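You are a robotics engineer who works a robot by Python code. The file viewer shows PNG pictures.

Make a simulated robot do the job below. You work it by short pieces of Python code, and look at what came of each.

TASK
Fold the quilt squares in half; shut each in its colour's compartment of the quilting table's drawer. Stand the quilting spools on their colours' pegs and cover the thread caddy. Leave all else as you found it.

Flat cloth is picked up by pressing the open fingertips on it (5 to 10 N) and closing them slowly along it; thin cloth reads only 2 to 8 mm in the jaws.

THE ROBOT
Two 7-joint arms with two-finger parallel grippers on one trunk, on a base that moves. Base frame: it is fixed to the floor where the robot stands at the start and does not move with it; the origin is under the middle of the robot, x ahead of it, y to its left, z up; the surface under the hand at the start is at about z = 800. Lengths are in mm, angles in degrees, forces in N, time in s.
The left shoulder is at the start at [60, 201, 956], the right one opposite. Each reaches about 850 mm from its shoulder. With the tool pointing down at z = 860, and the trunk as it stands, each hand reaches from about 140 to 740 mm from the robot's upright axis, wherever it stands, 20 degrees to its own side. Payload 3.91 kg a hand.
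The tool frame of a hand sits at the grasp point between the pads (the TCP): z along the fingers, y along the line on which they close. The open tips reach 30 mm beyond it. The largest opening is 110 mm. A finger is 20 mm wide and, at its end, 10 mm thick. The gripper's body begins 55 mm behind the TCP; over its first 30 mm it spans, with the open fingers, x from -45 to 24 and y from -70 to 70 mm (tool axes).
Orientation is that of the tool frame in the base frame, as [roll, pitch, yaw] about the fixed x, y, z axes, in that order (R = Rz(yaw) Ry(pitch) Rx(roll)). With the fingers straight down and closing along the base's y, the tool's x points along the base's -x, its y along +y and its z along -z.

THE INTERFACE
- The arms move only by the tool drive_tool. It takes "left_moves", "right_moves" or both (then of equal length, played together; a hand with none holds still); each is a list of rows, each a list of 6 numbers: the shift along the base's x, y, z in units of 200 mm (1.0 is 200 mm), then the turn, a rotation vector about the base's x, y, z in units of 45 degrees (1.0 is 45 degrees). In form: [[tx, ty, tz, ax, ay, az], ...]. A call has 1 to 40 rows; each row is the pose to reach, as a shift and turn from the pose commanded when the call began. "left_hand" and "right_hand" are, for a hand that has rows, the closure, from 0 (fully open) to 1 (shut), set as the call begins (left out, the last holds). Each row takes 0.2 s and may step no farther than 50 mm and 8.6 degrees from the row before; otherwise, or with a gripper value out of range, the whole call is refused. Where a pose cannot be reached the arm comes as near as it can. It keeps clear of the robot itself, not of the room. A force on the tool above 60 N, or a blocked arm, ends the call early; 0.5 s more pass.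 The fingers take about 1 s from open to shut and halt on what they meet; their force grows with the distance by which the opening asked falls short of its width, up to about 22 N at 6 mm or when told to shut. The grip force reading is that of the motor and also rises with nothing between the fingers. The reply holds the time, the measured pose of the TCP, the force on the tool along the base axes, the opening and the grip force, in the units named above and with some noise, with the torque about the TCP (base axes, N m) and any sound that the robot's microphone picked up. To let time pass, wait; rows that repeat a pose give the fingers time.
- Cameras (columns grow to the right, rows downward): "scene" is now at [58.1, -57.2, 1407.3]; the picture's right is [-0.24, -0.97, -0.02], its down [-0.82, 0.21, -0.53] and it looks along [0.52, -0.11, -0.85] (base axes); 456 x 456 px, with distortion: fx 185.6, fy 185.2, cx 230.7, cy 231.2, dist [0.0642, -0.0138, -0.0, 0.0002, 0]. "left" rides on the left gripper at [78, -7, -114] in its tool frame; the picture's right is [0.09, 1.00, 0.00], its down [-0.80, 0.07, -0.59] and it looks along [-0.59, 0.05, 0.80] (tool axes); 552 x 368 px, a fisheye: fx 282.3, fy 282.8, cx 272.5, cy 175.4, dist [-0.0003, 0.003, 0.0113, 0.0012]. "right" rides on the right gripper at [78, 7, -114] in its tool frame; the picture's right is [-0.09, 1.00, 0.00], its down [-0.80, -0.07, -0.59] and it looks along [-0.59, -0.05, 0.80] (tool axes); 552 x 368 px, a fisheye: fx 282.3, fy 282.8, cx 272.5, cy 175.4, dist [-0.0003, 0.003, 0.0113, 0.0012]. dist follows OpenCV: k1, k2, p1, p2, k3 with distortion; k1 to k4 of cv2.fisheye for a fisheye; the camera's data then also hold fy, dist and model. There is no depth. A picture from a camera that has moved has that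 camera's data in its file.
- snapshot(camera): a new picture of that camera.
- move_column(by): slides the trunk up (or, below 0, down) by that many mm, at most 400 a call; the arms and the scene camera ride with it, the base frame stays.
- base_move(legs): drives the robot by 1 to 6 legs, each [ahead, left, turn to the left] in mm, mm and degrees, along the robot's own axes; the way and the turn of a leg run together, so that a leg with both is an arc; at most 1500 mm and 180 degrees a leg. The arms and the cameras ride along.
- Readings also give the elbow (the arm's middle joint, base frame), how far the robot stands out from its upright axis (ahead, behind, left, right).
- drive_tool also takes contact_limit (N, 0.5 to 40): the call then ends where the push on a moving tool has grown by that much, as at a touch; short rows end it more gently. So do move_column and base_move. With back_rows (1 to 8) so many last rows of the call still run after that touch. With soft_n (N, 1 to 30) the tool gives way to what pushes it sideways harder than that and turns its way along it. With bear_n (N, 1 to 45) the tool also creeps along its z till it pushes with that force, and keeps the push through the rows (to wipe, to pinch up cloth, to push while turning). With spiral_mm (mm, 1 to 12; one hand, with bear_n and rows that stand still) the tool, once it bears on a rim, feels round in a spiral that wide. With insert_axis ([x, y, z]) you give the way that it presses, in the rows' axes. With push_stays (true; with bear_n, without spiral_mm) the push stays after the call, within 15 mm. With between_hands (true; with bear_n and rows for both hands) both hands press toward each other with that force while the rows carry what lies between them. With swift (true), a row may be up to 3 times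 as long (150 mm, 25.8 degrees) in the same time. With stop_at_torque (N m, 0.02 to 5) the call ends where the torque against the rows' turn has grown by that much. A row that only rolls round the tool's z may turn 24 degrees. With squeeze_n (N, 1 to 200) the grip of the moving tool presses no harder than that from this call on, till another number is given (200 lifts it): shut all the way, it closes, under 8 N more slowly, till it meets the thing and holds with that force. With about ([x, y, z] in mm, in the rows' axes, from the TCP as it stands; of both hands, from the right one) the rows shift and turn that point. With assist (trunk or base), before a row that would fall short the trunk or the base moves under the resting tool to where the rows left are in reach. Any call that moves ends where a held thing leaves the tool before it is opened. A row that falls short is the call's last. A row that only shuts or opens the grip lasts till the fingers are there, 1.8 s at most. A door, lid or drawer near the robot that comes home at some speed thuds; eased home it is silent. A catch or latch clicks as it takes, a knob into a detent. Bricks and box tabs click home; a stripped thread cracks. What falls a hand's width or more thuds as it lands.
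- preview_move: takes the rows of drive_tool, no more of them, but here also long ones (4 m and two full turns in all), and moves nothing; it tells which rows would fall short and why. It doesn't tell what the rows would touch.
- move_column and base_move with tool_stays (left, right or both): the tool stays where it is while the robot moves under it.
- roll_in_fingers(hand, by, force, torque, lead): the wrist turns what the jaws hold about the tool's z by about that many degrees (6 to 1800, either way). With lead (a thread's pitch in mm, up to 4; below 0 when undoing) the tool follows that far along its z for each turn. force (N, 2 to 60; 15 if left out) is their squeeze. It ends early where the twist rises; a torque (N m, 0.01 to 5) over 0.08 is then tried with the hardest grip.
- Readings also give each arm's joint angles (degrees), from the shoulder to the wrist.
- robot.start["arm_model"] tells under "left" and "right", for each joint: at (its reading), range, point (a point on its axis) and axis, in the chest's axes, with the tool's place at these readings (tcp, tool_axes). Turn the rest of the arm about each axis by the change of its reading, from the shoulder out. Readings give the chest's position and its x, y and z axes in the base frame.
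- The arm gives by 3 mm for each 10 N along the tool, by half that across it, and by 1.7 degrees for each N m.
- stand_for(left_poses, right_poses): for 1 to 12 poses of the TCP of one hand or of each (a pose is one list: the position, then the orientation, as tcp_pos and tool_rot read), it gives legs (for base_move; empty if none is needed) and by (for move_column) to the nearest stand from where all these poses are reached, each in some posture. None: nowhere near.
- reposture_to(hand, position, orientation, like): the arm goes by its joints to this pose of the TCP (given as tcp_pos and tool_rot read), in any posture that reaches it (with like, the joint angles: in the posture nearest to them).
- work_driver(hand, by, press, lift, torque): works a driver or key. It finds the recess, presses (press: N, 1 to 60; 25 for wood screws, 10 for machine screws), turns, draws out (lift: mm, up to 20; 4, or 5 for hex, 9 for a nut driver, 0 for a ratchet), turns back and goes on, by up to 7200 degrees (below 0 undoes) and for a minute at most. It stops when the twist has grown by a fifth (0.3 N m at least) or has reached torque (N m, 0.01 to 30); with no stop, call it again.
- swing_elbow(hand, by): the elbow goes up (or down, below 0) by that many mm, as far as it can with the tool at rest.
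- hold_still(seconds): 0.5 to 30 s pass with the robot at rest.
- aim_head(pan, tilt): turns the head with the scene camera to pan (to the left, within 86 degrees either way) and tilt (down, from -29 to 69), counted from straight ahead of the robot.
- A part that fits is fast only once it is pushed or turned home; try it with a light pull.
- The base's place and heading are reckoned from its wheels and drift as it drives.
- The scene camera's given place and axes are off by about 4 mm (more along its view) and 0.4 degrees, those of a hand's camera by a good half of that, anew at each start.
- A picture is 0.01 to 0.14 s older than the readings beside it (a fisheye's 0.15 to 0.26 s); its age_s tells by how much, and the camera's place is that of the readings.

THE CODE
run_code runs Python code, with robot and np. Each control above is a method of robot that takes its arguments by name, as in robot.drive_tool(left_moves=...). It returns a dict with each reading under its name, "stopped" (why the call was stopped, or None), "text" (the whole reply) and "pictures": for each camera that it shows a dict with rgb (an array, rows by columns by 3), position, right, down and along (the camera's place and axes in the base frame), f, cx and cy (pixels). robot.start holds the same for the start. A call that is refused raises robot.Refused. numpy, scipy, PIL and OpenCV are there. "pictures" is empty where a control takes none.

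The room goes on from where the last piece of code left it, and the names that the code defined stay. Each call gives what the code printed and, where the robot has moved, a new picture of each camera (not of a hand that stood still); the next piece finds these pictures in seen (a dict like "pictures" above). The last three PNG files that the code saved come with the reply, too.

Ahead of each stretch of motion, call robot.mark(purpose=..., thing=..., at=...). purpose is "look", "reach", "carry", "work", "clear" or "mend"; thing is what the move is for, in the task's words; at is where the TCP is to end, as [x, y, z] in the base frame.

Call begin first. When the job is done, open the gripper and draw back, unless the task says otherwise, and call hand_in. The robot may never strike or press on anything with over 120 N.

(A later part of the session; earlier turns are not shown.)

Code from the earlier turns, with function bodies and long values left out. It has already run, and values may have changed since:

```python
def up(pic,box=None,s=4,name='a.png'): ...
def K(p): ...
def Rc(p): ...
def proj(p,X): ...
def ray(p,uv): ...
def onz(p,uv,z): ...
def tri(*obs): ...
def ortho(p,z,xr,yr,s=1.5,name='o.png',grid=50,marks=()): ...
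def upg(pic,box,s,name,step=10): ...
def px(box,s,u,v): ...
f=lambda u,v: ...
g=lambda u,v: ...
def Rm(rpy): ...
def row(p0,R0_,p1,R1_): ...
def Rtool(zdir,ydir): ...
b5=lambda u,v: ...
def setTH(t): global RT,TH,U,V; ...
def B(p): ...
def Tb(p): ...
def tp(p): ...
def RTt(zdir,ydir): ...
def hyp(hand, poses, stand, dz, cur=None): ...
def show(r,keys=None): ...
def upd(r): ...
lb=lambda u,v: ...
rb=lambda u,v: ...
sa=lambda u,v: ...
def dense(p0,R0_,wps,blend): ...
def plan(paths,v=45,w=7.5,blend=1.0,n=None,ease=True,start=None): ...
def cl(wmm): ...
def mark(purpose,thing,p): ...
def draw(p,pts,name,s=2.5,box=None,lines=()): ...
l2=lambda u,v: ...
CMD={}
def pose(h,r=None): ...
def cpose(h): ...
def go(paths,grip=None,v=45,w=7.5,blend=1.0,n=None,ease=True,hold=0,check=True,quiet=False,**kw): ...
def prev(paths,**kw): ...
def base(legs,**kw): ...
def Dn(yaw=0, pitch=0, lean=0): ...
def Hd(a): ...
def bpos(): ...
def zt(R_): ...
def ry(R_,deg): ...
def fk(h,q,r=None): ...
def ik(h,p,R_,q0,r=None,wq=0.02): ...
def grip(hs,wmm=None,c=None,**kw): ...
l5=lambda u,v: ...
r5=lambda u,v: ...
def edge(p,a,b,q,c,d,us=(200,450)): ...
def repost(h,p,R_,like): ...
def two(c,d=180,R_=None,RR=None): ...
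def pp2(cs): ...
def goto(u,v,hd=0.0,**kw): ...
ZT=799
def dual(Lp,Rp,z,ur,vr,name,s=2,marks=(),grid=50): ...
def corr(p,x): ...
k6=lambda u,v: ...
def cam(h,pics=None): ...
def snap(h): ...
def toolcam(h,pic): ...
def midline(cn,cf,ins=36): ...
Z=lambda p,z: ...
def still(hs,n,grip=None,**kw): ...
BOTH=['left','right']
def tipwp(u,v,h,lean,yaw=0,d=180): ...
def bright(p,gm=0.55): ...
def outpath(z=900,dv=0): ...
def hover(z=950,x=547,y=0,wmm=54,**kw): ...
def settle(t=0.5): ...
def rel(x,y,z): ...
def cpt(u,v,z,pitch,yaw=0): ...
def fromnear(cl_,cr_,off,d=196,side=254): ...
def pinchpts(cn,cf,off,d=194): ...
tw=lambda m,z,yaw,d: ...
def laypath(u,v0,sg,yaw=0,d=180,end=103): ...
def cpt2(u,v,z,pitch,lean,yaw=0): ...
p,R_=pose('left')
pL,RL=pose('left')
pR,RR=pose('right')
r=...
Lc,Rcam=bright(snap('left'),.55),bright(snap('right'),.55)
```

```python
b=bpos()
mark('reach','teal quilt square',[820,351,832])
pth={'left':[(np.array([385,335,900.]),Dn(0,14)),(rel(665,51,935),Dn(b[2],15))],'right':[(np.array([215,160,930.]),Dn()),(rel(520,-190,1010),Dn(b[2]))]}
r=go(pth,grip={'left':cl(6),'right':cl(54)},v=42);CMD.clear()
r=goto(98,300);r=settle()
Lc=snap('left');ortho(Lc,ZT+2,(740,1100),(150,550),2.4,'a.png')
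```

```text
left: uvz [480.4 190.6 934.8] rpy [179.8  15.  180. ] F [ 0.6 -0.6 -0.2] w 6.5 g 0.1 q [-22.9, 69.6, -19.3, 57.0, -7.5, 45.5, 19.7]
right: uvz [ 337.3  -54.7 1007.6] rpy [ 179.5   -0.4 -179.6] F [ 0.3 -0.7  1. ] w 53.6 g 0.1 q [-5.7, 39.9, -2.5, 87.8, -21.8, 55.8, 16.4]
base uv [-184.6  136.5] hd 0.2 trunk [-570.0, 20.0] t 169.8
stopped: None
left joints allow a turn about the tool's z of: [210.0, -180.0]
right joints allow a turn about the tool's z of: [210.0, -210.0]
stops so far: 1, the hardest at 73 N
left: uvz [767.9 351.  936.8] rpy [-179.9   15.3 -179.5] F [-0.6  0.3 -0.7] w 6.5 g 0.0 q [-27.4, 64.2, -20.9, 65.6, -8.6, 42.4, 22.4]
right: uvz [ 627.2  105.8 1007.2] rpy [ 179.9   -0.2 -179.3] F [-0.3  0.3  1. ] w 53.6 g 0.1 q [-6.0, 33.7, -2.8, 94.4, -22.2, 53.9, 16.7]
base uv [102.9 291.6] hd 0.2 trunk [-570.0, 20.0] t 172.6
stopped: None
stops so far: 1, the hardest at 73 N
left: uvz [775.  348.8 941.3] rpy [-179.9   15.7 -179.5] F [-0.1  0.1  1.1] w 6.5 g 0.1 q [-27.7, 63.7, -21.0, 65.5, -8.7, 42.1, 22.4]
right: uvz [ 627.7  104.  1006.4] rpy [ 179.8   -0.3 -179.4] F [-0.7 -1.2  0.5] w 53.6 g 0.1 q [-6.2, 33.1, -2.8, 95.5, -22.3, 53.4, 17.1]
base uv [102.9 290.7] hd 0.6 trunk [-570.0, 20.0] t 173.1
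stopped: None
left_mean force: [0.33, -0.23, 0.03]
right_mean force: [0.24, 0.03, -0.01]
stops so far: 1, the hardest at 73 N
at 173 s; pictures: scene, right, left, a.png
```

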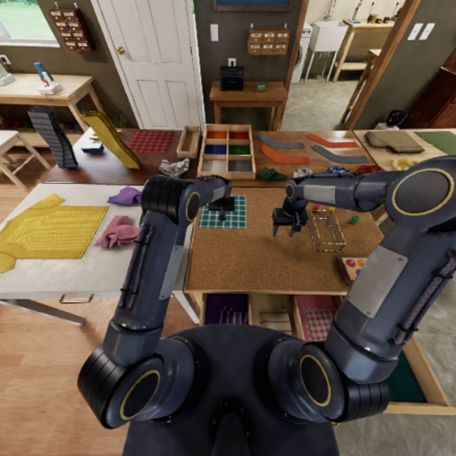

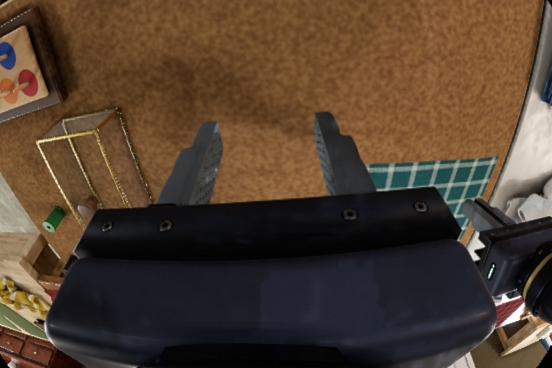

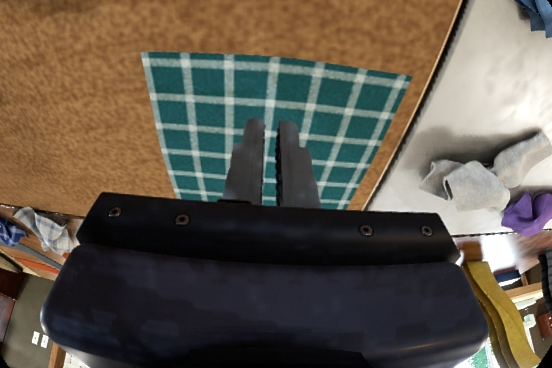

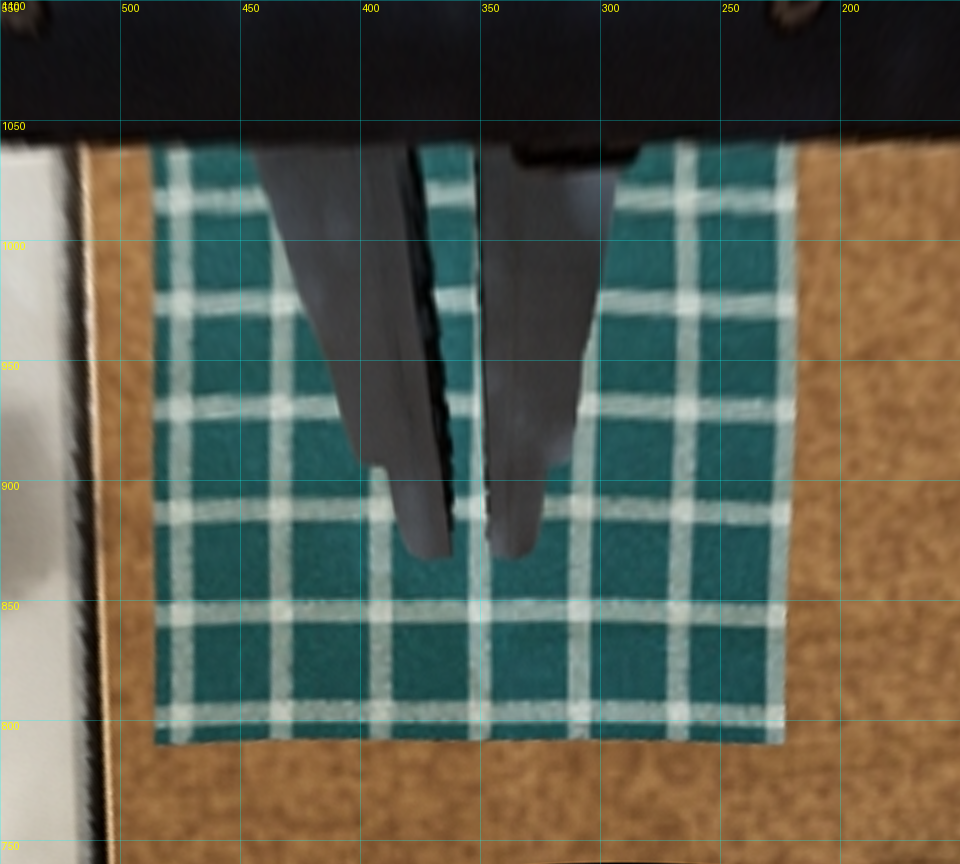

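```python
r=go({'left':[cpt(810,354,835,15),cpt(812,354,807,15)]},v=30);CMD.clear()
r=go({'left':[cpt(812,354,802,15)]},n=1,hold=4,bear_n=6)
if r['stopped'] is None and r['left_contact_force'][2]>3:
    p,R_=pose('left');c0=p+R_.apply([10,0,30]);print(c0)
    mark('carry','teal quilt square',[526,345,831])
    wp=[cpt(c0[0]-296*t,c0[1]-8*t,c0[2],15*(1-t)) for t in (0.25,0.5,0.75,1)]
    r=go({'left':wp},v=17,bear_n=6)
Lc=snap('left');ortho(Lc,ZT+2,(440,700),(150,550),2.4,'a.png')
ortho(snap('scene'),ZT+2,(440,900),(150,550),1.6,'b.png')
```

```text
left: uvz [810.1 351.7 832.5] rpy [179.7  14.6 179.8] F [2.  0.9 1.5] w 6.0 g 0.1 q [-19.7, 80.6, -19.3, 48.7, -8.1, 41.6, 20.2]
right: uvz [ 628.9  105.1 1006.9] rpy [ 179.8   -0.4 -179.4] F [-0.1 -0.4 -0.7] w 53.6 g 0.1 q [-6.1, 33.5, -2.8, 95.0, -22.3, 53.7, 16.9]
base uv [104.7 291.3] hd 0.1 trunk [-570.0, 20.0] t 176.0
stopped: None
left joints allow a turn about the tool's z of: [200.0, -170.0]
stops so far: 1, the hardest at 73 N
left: uvz [812.6 352.5 831.8] rpy [-179.8   14.7 -179.9] F [-0.5 -1.4  5.4] w 6.0 g 0.0 q [-19.1, 80.8, -18.9, 47.7, -7.8, 41.9, 19.7]
right: uvz [ 628.7  105.  1006.8] rpy [ 179.8   -0.4 -179.4] F [ 0.5 -0.3 -0.4] w 53.6 g 0.1 q [-6.0, 33.6, -2.8, 94.8, -22.2, 53.7, 16.9]
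base uv [104.7 291.3] hd 0.1 trunk [-570.0, 20.0] t 177.2
stopped: None
left_mean force: [-1.95, -0.63, 5.26]
right_mean force: [0.0, -0.07, 0.16]
left joints allow a turn about the tool's z of: [200.0, -170.0]
stops so far: 1, the hardest at 73 N
[810.58866192 352.38958298 800.24456476]
left: uvz [529.  348.1 831.8] rpy [179.9   0.7 179.8] F [4.4 1.  6.4] w 6.1 g 0.0 q [-37.0, 61.8, -20.6, 108.9, -5.2, 18.1, 29.9]
right: uvz [ 629.1  105.  1006.8] rpy [ 179.8   -0.4 -179.4] F [-0.3  0.   0.5] w 53.6 g 0.1 q [-6.0, 33.6, -2.7, 94.7, -22.2, 53.8, 16.8]
base uv [104.7 291.3] hd 0.1 trunk [-570.0, 20.0] t 181.2
stopped: None
left joints allow a turn about the tool's z of: [250.0, -200.0]
stops so far: 1, the hardest at 73 N
at 181 s; pictures: scene, left, a.png, b.png
```

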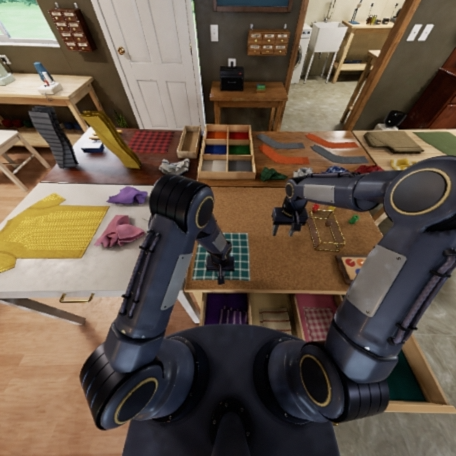

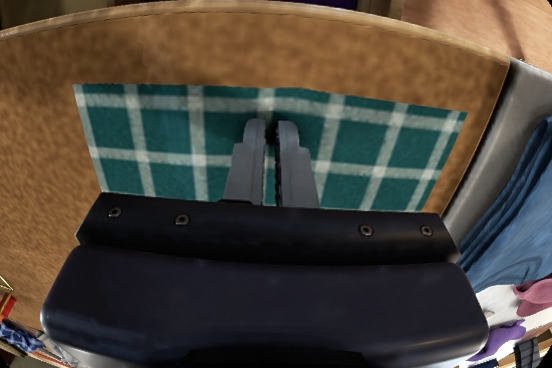

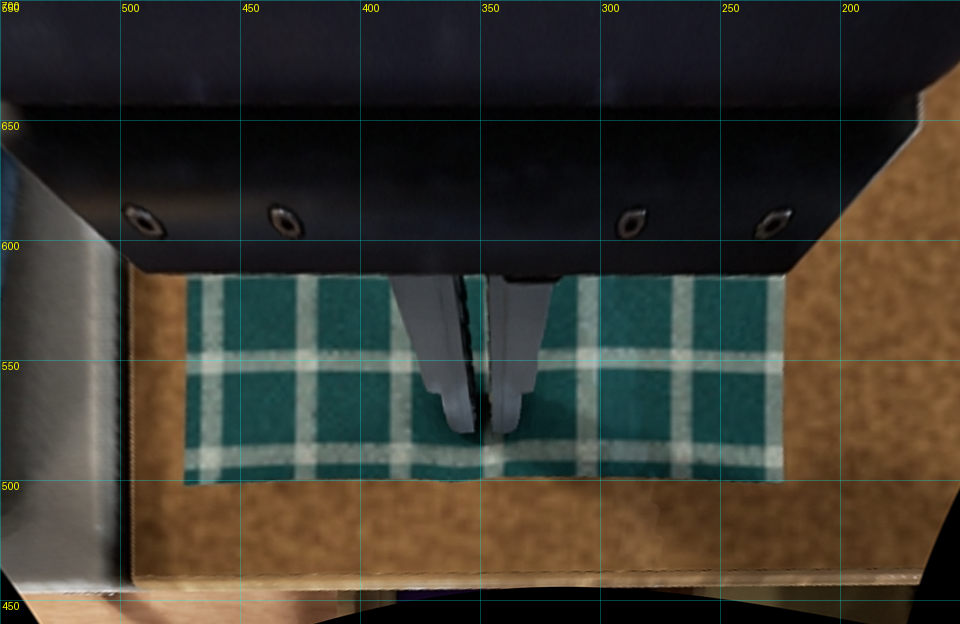

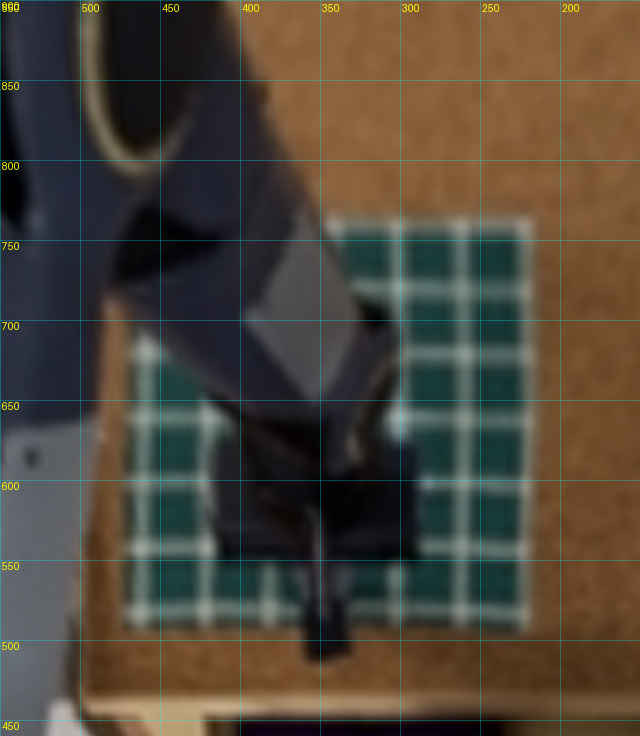

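```python
pn,pf,yw=fromnear((498,473.5),(499.5,224),-9);yw-=0.6;print(pn,pf,yw)
CMD.clear();p,R_=pose('left')
mark('reach','teal quilt square',Z(pf,831))
r=go({'left':[(Z(p,846),Dn(yw))],'right':[(np.array([660,150,1000.]),Dn())]},v=40,ease=False,n=2);CMD.clear()
pth={'left':[(Z(pn,844),Dn(yw)),(Z(pn,844),Dn(yw)),(Z(pn,842),Dn(yw))],'right':[(np.array([725,220,975.]),Dn()),(Z(pf,925)+[3,-10,0],Dn(yw)),(Z(pf,858),Dn(yw))]}
r=go(pth,grip={'left':cl(54)},v=38,hold=1);CMD.clear()
Lc,Rcam=snap('left'),snap('right')
dual(Lc,Rcam,ZT+2,(440,820),(160,520),'a.png',1.9,marks=[pn,pf])
```

```text
[527.80358316 339.92450819 799.        ] [723.8000411  341.10284361 799.        ] -0.25554054577017116
left: uvz [528.  345.6 843.1] rpy [-179.6   -0.4  179.9] F [-0.  -0.2 -0.3] w 6.1 g 0.0 q [-36.9, 59.8, -20.0, 108.7, -5.1, 21.1, 29.6]
right: uvz [659.6 149.8 998.8] rpy [1.798e+02 1.000e-01 1.800e+02] F [-0.5  0.5  0.3] w 53.6 g 0.1 q [-10.1, 40.2, -2.4, 87.4, -21.7, 55.4, 21.1]
base uv [104.7 291.3] hd 0.1 trunk [-570.0, 20.0] t 182.8
stopped: None
left joints allow a turn about the tool's z of: [250.0, -200.0]
right joints allow a turn about the tool's z of: [190.0, -210.0]
stops so far: 1, the hardest at 73 N
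left: uvz [527.  340.  842.1] rpy [179.9   0.  179.5] F [-0.6  0.   0.2] w 53.9 g 0.2 q [-38.4, 60.6, -20.3, 108.3, -5.0, 21.0, 30.5]
right: uvz [725.2 341.  856.8] rpy [-179.5   -0.2  179.9] F [-0.1  0.1  0.5] w 53.6 g 0.1 q [-22.0, 77.6, -2.4, 52.1, -19.6, 57.9, 33.2]
base uv [104.7 291.3] hd 0.1 trunk [-570.0, 20.0] t 185.3
stopped: None
left joints allow a turn about the tool's z of: [250.0, -200.0]
right joints allow a turn about the tool's z of: [150.0, -210.0]
stops so far: 1, the hardest at 73 N
at 185 s; pictures: scene, right, left, a.png
```

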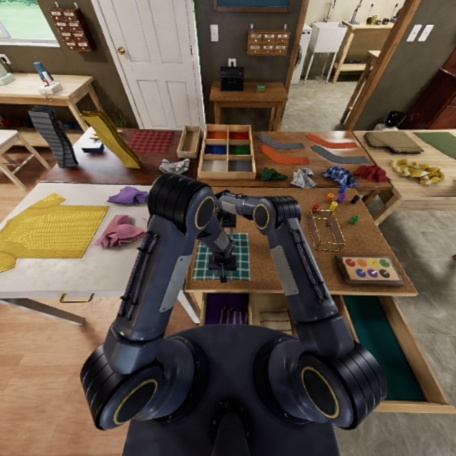

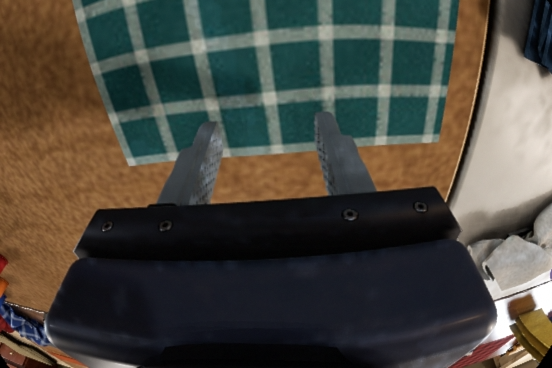

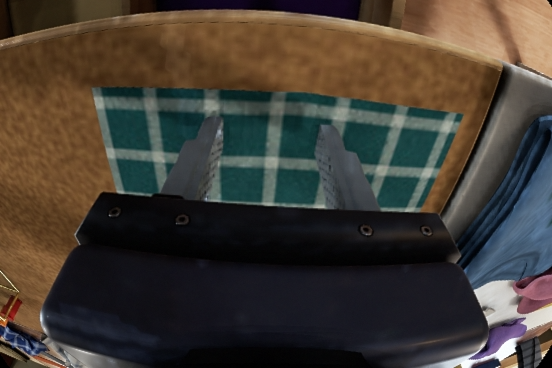

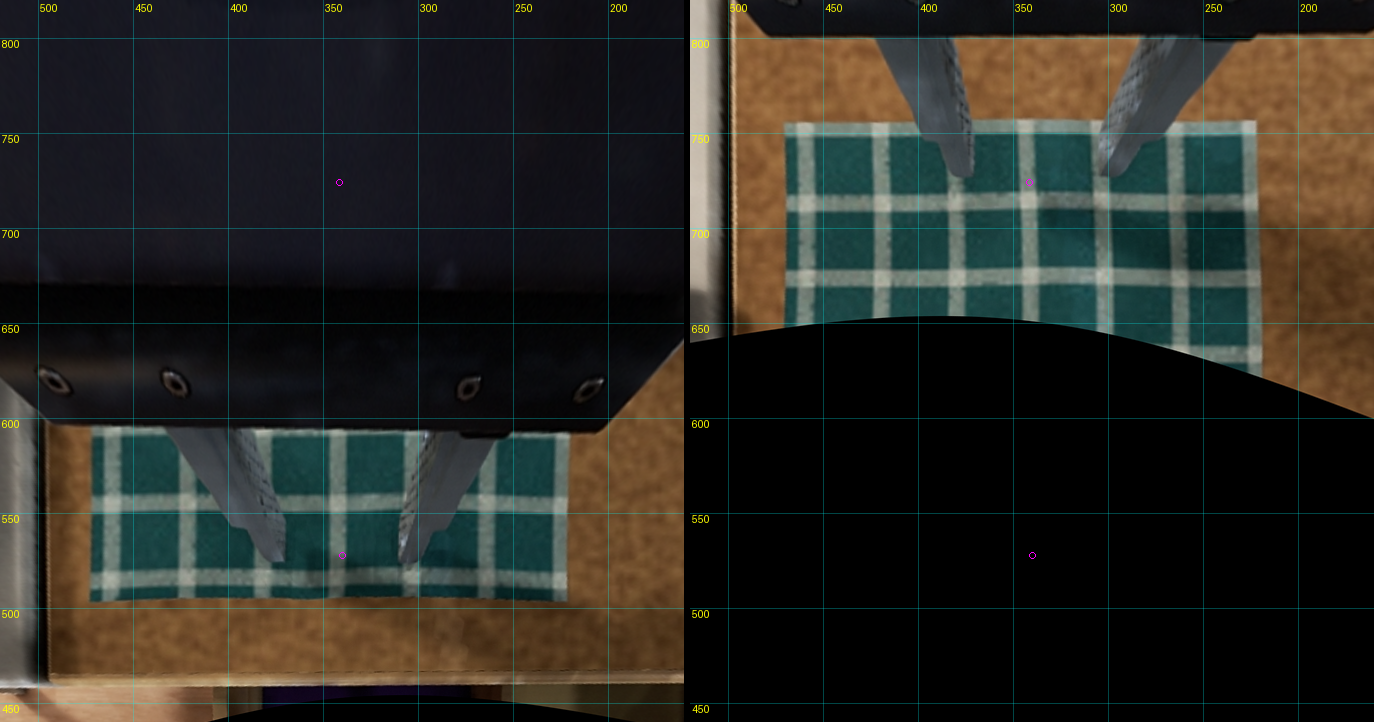

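```python
pn,pf,yw=pinchpts([(503.5,472.5),(503.5,222)],[(755,470),(756,222)],-8,d=193);print(pn,pf,yw)
mark('work','teal quilt square',Z(pn,831))
r=go({'left':[(Z(pn,835),Dn(yw))],'right':[(Z(pf,836),Dn(yw))]},v=20);CMD.clear()
r=go({'left':[(Z(pn,833),Dn(yw))],'right':[(Z(pf,833),Dn(yw))]},n=1,hold=4,bear_n=7)
if r['stopped'] is None and min(r['left_contact_force'][2],r['right_contact_force'][2])>4:
    r=still(BOTH,8,{'left':1,'right':1},bear_n=7,squeeze_n=7.5)
    Lc,Rcam=snap('left'),snap('right')
    dual(Lc,Rcam,ZT+2,(440,820),(160,520),'a.png',1.9,marks=[pn,pf])
```

```text
[532.96150511 339.10376316 799.        ] [725.95913079 338.14643367 799.        ] -0.28420292462263097
left: uvz [532.4 339.2 834.7] rpy [179.9  -0.2 180. ] F [-0.5 -0.5 -0.4] w 53.9 g 0.0 q [-37.5, 61.8, -20.1, 106.8, -4.8, 21.0, 30.4]
right: uvz [724.8 339.8 838.2] rpy [ 1.797e+02 -1.000e-01  1.795e+02] F [ 0.1 -0.4 -0.4] w 53.6 g 0.0 q [-21.1, 79.3, -2.5, 52.2, -19.5, 55.4, 33.2]
base uv [104.7 291.3] hd 0.1 trunk [-570.0, 20.0] t 186.8
stopped: None
left joints allow a turn about the tool's z of: [250.0, -200.0]
right joints allow a turn about the tool's z of: [150.0, -210.0]
stops so far: 1, the hardest at 73 N
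left: uvz [532.7 339.2 832.1] rpy [180.    0.  179.7] F [-1.  -0.8  8. ] w 54.1 g 0.0 q [-37.0, 62.8, -19.8, 106.0, -4.9, 20.8, 30.1]
right: uvz [724.6 336.5 830.6] rpy [-179.9    0.2  179.8] F [2.4 0.6 7.6] w 53.6 g 0.1 q [-20.7, 80.4, -2.7, 51.4, -19.7, 55.0, 32.7]
base uv [104.7 291.3] hd 0.1 trunk [-570.0, 20.0] t 188.0
stopped: None
left_mean force: [-0.3, -0.3, 7.06]
right_mean force: [-0.46, -0.03, 8.72]
left joints allow a turn about the tool's z of: [250.0, -200.0]
right joints allow a turn about the tool's z of: [150.0, -210.0]
stops so far: 1, the hardest at 73 N
left: uvz [534.7 340.1 830.5] rpy [-179.8    0.   179.7] F [-0.7  0.3  6.9] w 11.1 g 5.8 q [-36.9, 62.7, -19.8, 106.1, -4.9, 20.7, 29.9]
right: uvz [726.5 336.5 831.2] rpy [-1.800e+02  1.000e-01 -1.799e+02] F [-1.3  0.6  6.9] w 11.0 g 6.0 q [-20.6, 80.6, -2.6, 50.9, -19.5, 55.5, 32.2]
base uv [104.7 291.3] hd 0.1 trunk [-570.0, 20.0] t 194.6
stopped: None
left_mean force: [0.01, 0.56, 6.94]
right_mean force: [-1.58, 0.87, 6.99]
left joints allow a turn about the tool's z of: [250.0, -200.0]
right joints allow a turn about the tool's z of: [150.0, -210.0]
stops so far: 1, the hardest at 73 N
at 195 s; pictures: scene, right, left, a.png
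```

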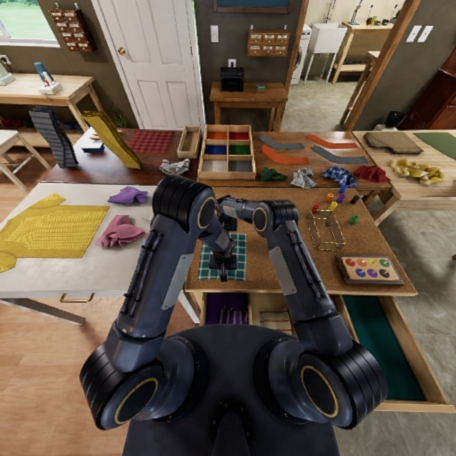

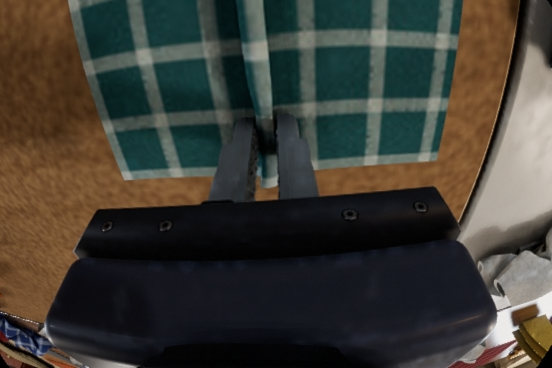

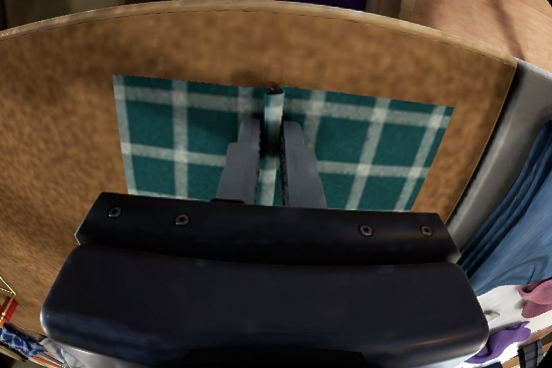

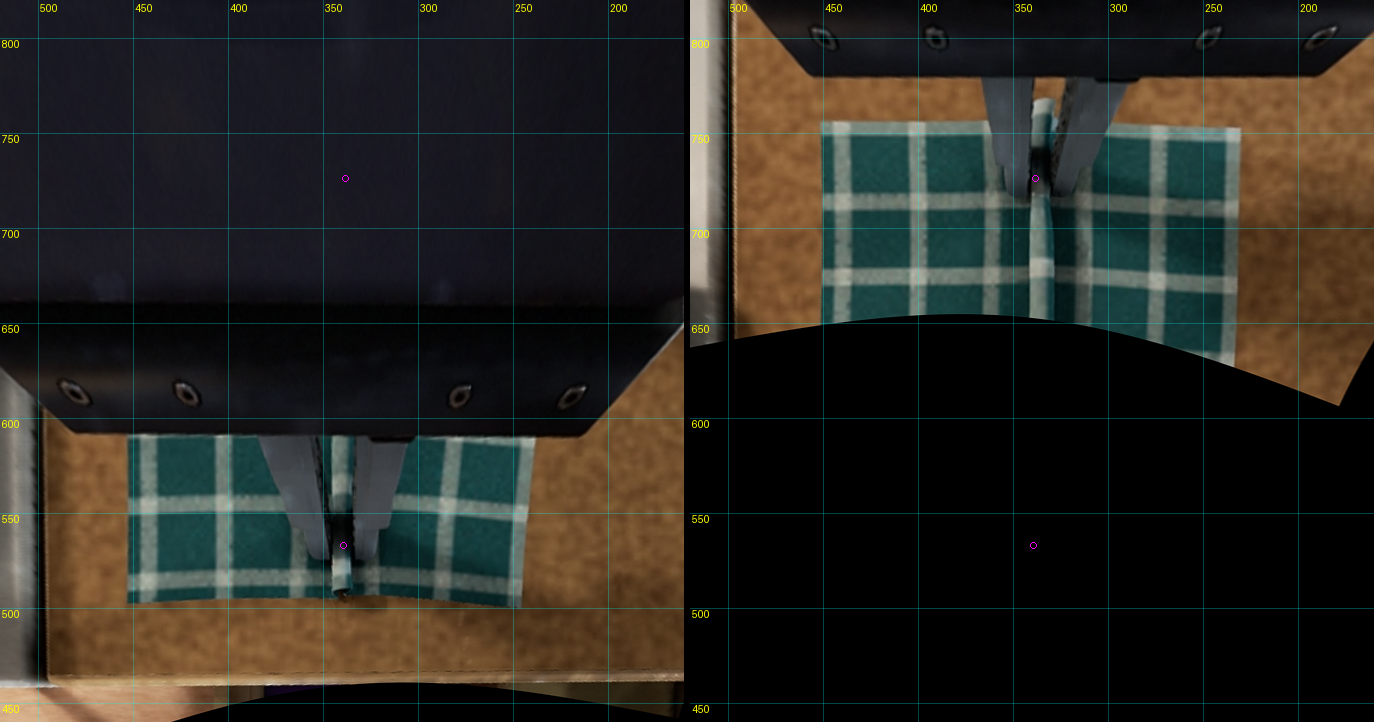

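```python
CMD.clear()
pl_,pr_=pose('left')[0],pose('right')[0]
mark('work','teal quilt square',Z(pl_,970))
r=go({'left':[(Z(pl_,972),Dn(yw))],'right':[(Z(pr_,972),Dn(yw))]},grip={'left':1,'right':1},v=20,squeeze_n=16);CMD.clear()
```

```text
left: uvz [535.5 339.  970.4] rpy [ 1.799e+02 -1.000e-01  1.796e+02] F [-0.2  0.1 -0.5] w 10.5 g 13.3 q [-44.9, 42.2, -22.0, 107.4, -7.3, 41.2, 32.0]
right: uvz [726.2 336.5 969.1] rpy [-1.799e+02  1.000e-01  1.795e+02] F [-0.7 -0.  -0.2] w 10.1 g 12.3 q [-24.8, 66.2, -2.0, 53.9, -17.9, 67.3, 32.4]
base uv [104.7 291.3] hd 0.1 trunk [-570.0, 20.0] t 197.0
stopped: None
left joints allow a turn about the tool's z of: [240.0, -190.0]
right joints allow a turn about the tool's z of: [150.0, -210.0]
stops so far: 1, the hardest at 73 N
at 197 s; pictures: scene, right, left
```

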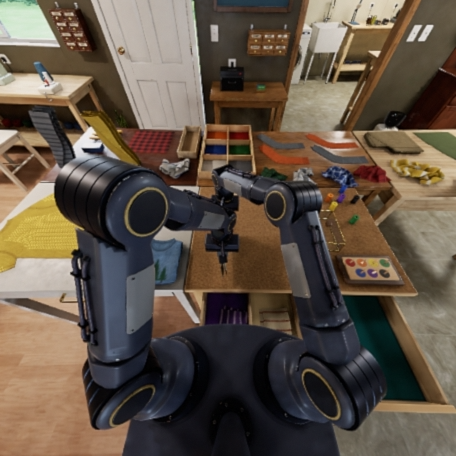

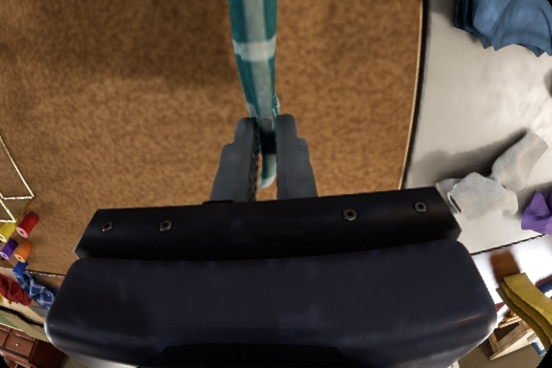

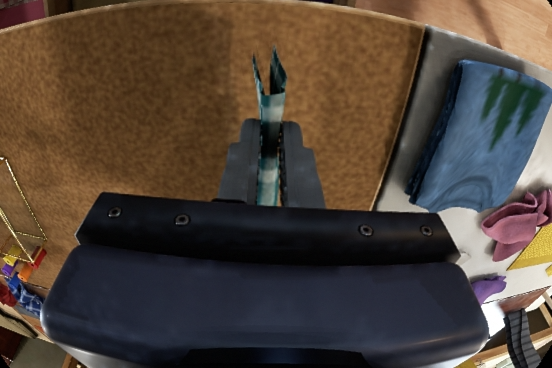

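```python
def hyp2(paths,stand):
    b=bpos();d=np.array([b[0]-stand[0],b[1]-stand[1],0])
    return prev({h:[(p+d,R_) for p,R_ in paths[h]] for h in paths})
LP=laypath(293,-345,1,0,d=191,end=110)
for stand in ((-165,-200),(-165,-240),(-185,-200),(-150,-220)):
    print(stand,hyp2(LP,stand)[:250])
```

```text
(-165, -200) every row is in reach
(-165, -240) every row is in reach
(-185, -200) every row is in reach
(-150, -220) every row is in reach
at 198 s; pictures: scene
```

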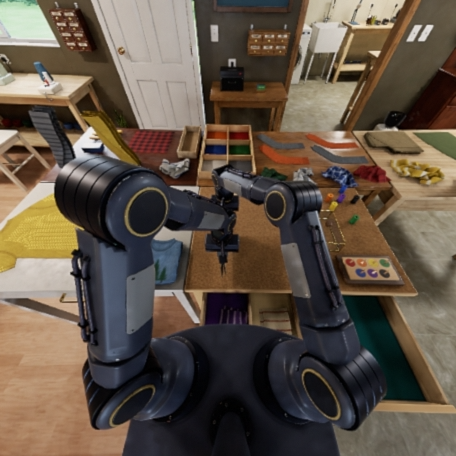

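```python
mark('carry','teal quilt square',[198,-220,728])
r=goto(-180,-215);r=settle()
Lc,Rcam=snap('left'),snap('right')
dual(bright(Lc,.7),bright(Rcam,.7),686,(100,520),(-440,-80),'b.png',1.8)
dual(Lc,Rcam,800,(300,600),(-440,-80),'c.png',1.8)
```

```text
left: uvz [ 256.1 -160.3  972.2] rpy [ 1.795e+02  1.000e-01 -1.793e+02] F [ 0.1 -0.1 -0.2] w 10.4 g 12.9 q [-34.3, 41.3, -20.6, 106.9, -6.5, 39.4, 22.4]
right: uvz [ 447.1 -157.3  968.8] rpy [-180.     0.3 -179.3] F [0.4 0.2 0. ] w 10.1 g 12.8 q [-27.5, 81.4, -2.5, 29.4, -17.8, 79.7, 32.3]
base uv [-172.4 -212.4] hd 1.5 trunk [-570.0, 20.0] t 201.9
stopped: None
stops so far: 1, the hardest at 73 N
left: uvz [ 251.8 -160.6  974.2] rpy [ 179.3    1.  -179.3] F [1.3 0.1 0.6] w 10.4 g 12.6 q [-35.3, 40.6, -21.1, 108.1, -7.0, 38.5, 23.3]
right: uvz [ 446.5 -157.1  968.9] rpy [-180.     0.3 -179.3] F [-1.6 -0.3  0.7] w 10.1 g 12.4 q [-27.5, 81.4, -2.5, 29.5, -17.8, 79.6, 32.4]
base uv [-172.4 -212.3] hd 1.5 trunk [-570.0, 20.0] t 202.5
stopped: None
left_mean force: [1.0, -0.21, -0.07]
right_mean force: [-0.72, -0.21, -0.47]
stops so far: 1, the hardest at 73 N
at 203 s; pictures: scene, right, left, b.png, c.png
```

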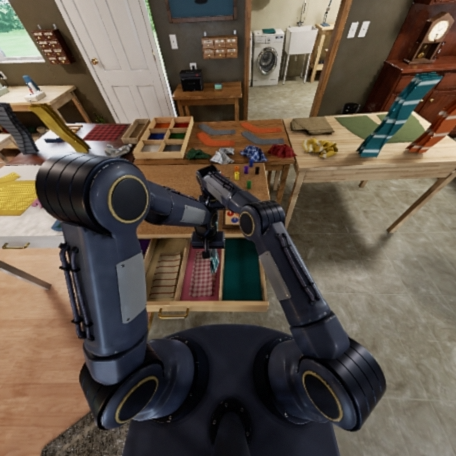

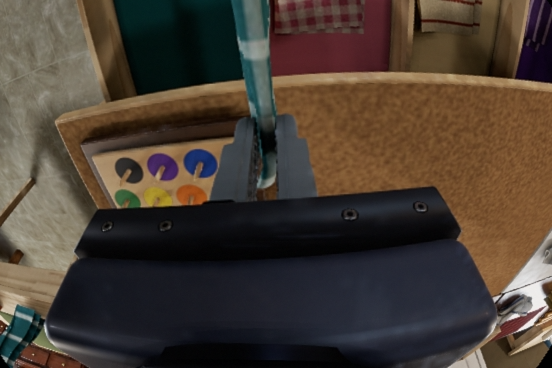

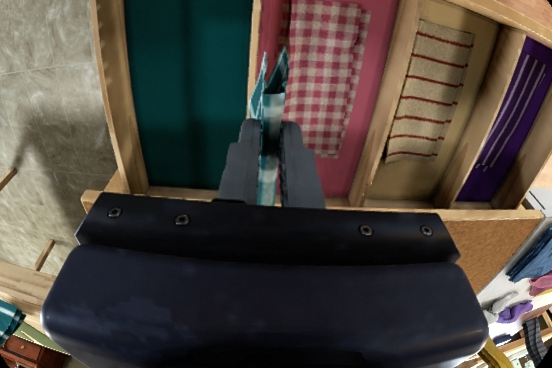

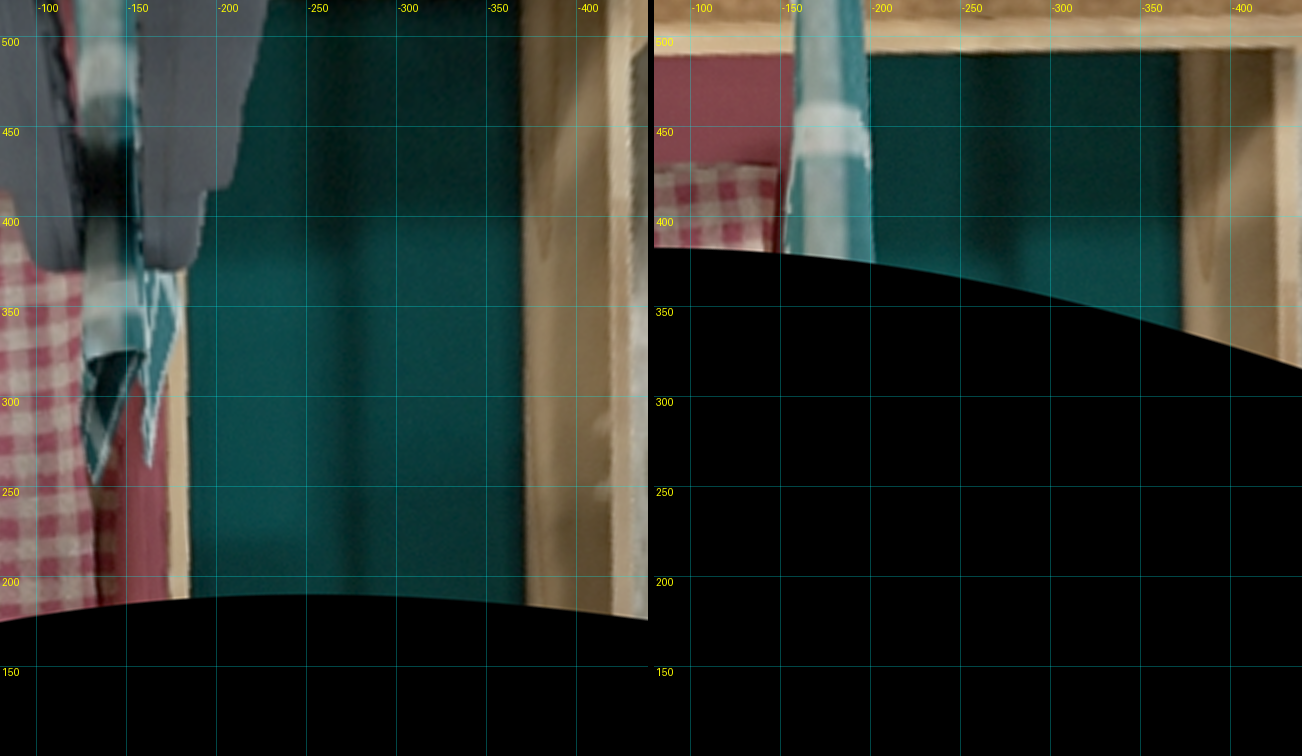

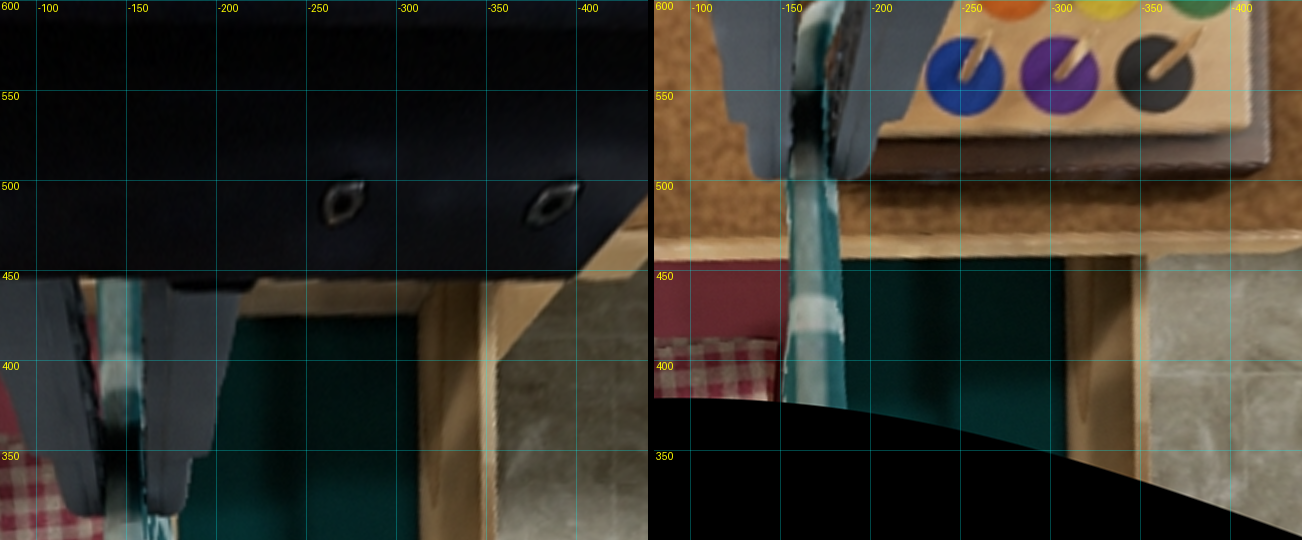

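```python
CMD.clear()
LP=laypath(300,-349,1,0.5,d=190,end=111)
first={'left':[(np.array([212,-335,945.]),Dn(0.5)),LP['left'][0]],'right':[(np.array([402,-333,945.]),Dn(0.5)),LP['right'][0]]}
print(prev({h:first[h]+LP[h][1:] for h in BOTH}))
r=go(first,v=30);CMD.clear()
if r['stopped'] is None: r=go({h:LP[h][1:] for h in BOTH},v=12,w=4,blend=0.8,hold=1)
Lc,Rcam=bright(snap('left'),.6),bright(snap('right'),.6)
dual(Lc,Rcam,688,(100,480),(-410,-150),'a.png',2.4)
```

```text
every row is in reach
left: uvz [ 207.3 -344.1  858.3] rpy [-179.8   -0.7 -179.6] F [0.3 0.1 1. ] w 10.4 g 13.0 q [-49.3, 67.8, -13.4, 94.5, -0.1, 30.8, 42.0]
right: uvz [ 396.1 -343.1  860.7] rpy [-1.797e+02 -1.000e-01 -1.793e+02] F [-0.1  0.1  0.1] w 10.1 g 13.1 q [-12.8, 64.9, -7.6, 74.3, -21.3, 46.8, 25.4]
base uv [-172.4 -212.3] hd 1.5 trunk [-570.0, 20.0] t 206.8
stopped: None
left joints allow a turn about the tool's z of: [260.0, -160.0]
right joints allow a turn about the tool's z of: [130.0, -210.0]
stops so far: 1, the hardest at 73 N
left: uvz [ 203.9 -225.6  728.8] rpy [-150.1    0.4 -179.5] F [ 0.6 -0.3  0.2] w 10.5 g 12.9 q [10.1, 79.4, 11.3, 104.5, -20.7, -2.2, 11.9]
right: uvz [ 395.9 -223.   728.7] rpy [-150.7    0.6 -179.6] F [-0.8 -0.2 -0.4] w 10.3 g 13.1 q [-27.3, 109.8, -20.1, 23.0, -25.2, 76.3, 43.4]
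base uv [-172.4 -212.2] hd 1.5 trunk [-570.0, 20.0] t 211.5
stopped: None
left joints allow a turn about the tool's z of: [270.0, -290.0]
right joints allow a turn about the tool's z of: [140.0, -220.0]
stops so far: 1, the hardest at 73 N
at 212 s; pictures: scene, right, left, a.png
```

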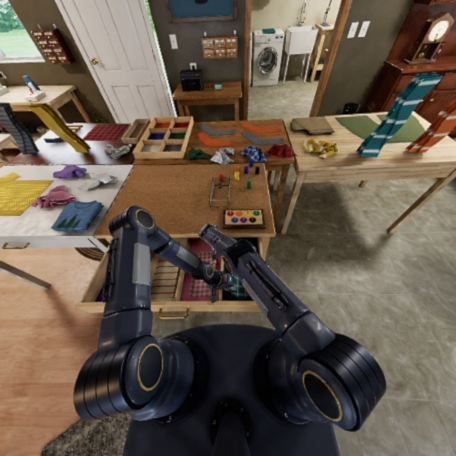

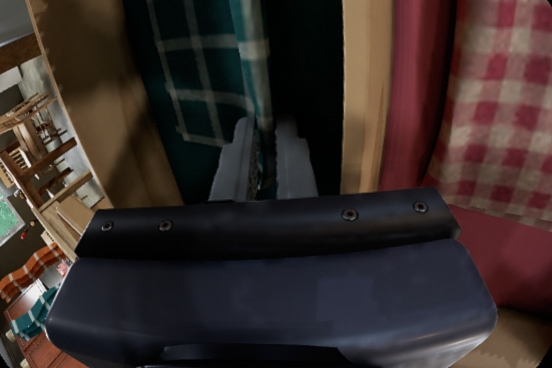

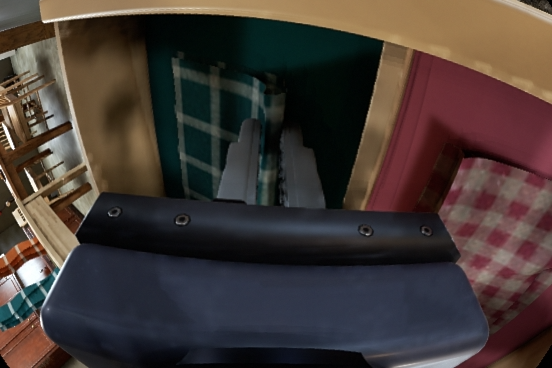

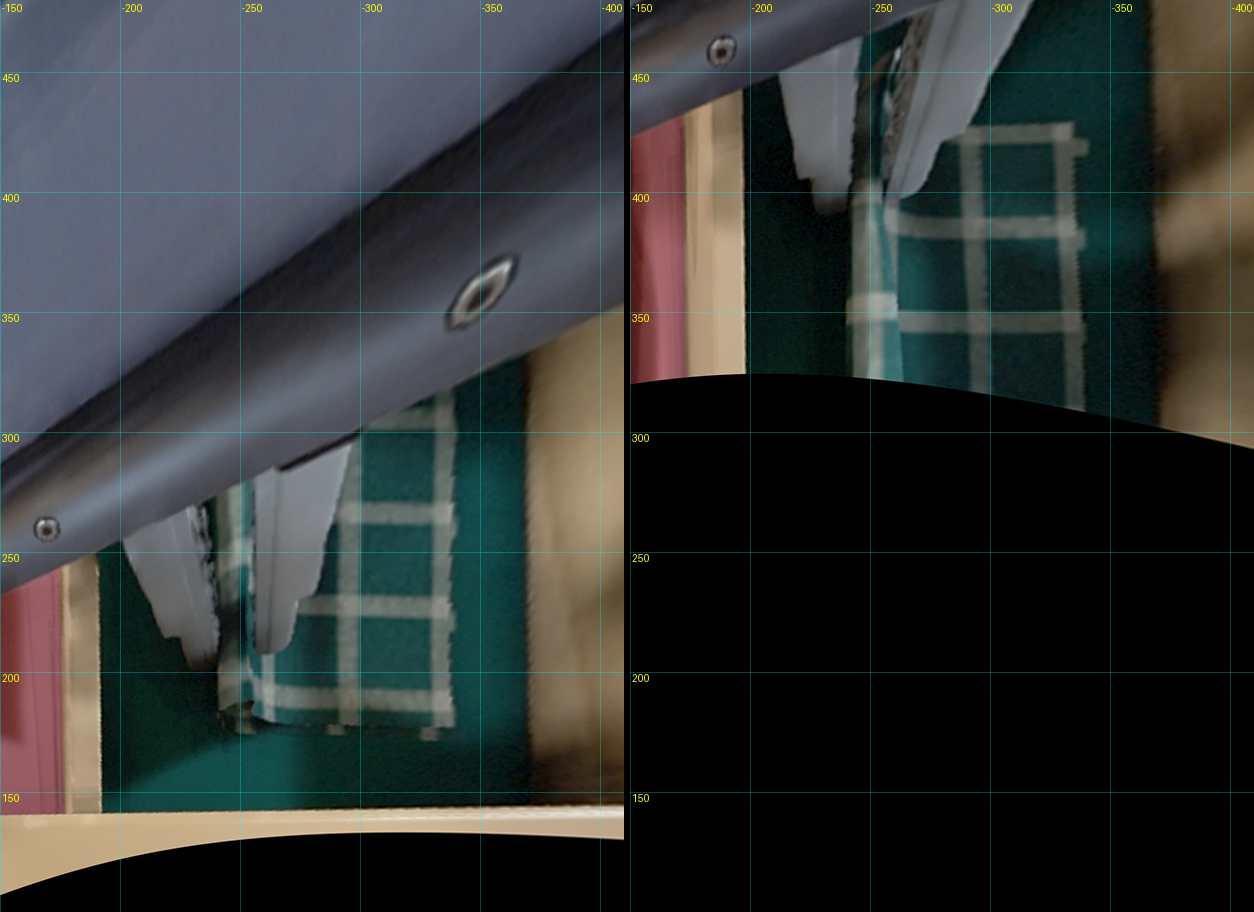

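```python
mark('clear','teal quilt square',[200,-200,900])
r=grip(BOTH,23,squeeze_n=200);CMD.clear()
o=outpath(915,-45)
o['left'][1]=(np.array([190,-230,905.]),Dn());o['right'][1]=(np.array([405,-270,925.]),Dn())
if r['stopped'] is None: r=go(o,v=32,w=6,hold=1)
CMD.clear()
Lc,Rcam=bright(snap('left'),.6),bright(snap('right'),.6)
dual(Lc,Rcam,688,(100,480),(-410,-150),'a.png',2.4)
ortho(Lc,764,(40,250),(-420,150),2,'b.png')
```

```text
left: uvz [ 203.8 -225.9  728.7] rpy [-1.503e+02  1.000e-01 -1.794e+02] F [ 0.   0.9 -0.7] w 23.6 g 0.1 q [10.0, 79.4, 11.4, 104.3, -20.6, -1.9, 12.0]
right: uvz [ 395.5 -223.1  728.5] rpy [-150.5    0.7 -179.6] F [-0.1 -0.   0.1] w 23.4 g 0.0 q [-27.3, 110.1, -20.2, 22.6, -25.2, 76.7, 43.4]
base uv [-172.4 -212.3] hd 1.5 trunk [-570.0, 20.0] t 212.7
stopped: None
left_mean force: [-0.04, -0.19, -0.14]
right_mean force: [-0.02, 0.11, -0.15]
left joints allow a turn about the tool's z of: [270.0, -290.0]
right joints allow a turn about the tool's z of: [140.0, -220.0]
stops so far: 1, the hardest at 73 N
left: uvz [ 193.  -227.9  906.3] rpy [-179.9    0.2 -179.6] F [-0.5  0.2  0.2] w 23.6 g 0.1 q [-41.7, 51.2, -16.2, 114.2, -6.6, 24.7, 35.4]
right: uvz [ 403.8 -272.4  926.2] rpy [-179.8   -0.3 -179.7] F [ 0.4 -0.6 -0.1] w 23.4 g 0.0 q [-21.8, 64.7, -8.3, 66.4, -16.5, 57.5, 28.7]
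base uv [-172.4 -212.3] hd 1.5 trunk [-570.0, 20.0] t 215.5
stopped: None
left joints allow a turn about the tool's z of: [260.0, -190.0]
right joints allow a turn about the tool's z of: [170.0, -220.0]
stops so far: 1, the hardest at 73 N
at 215 s; pictures: scene, right, left, a.png, b.png
```

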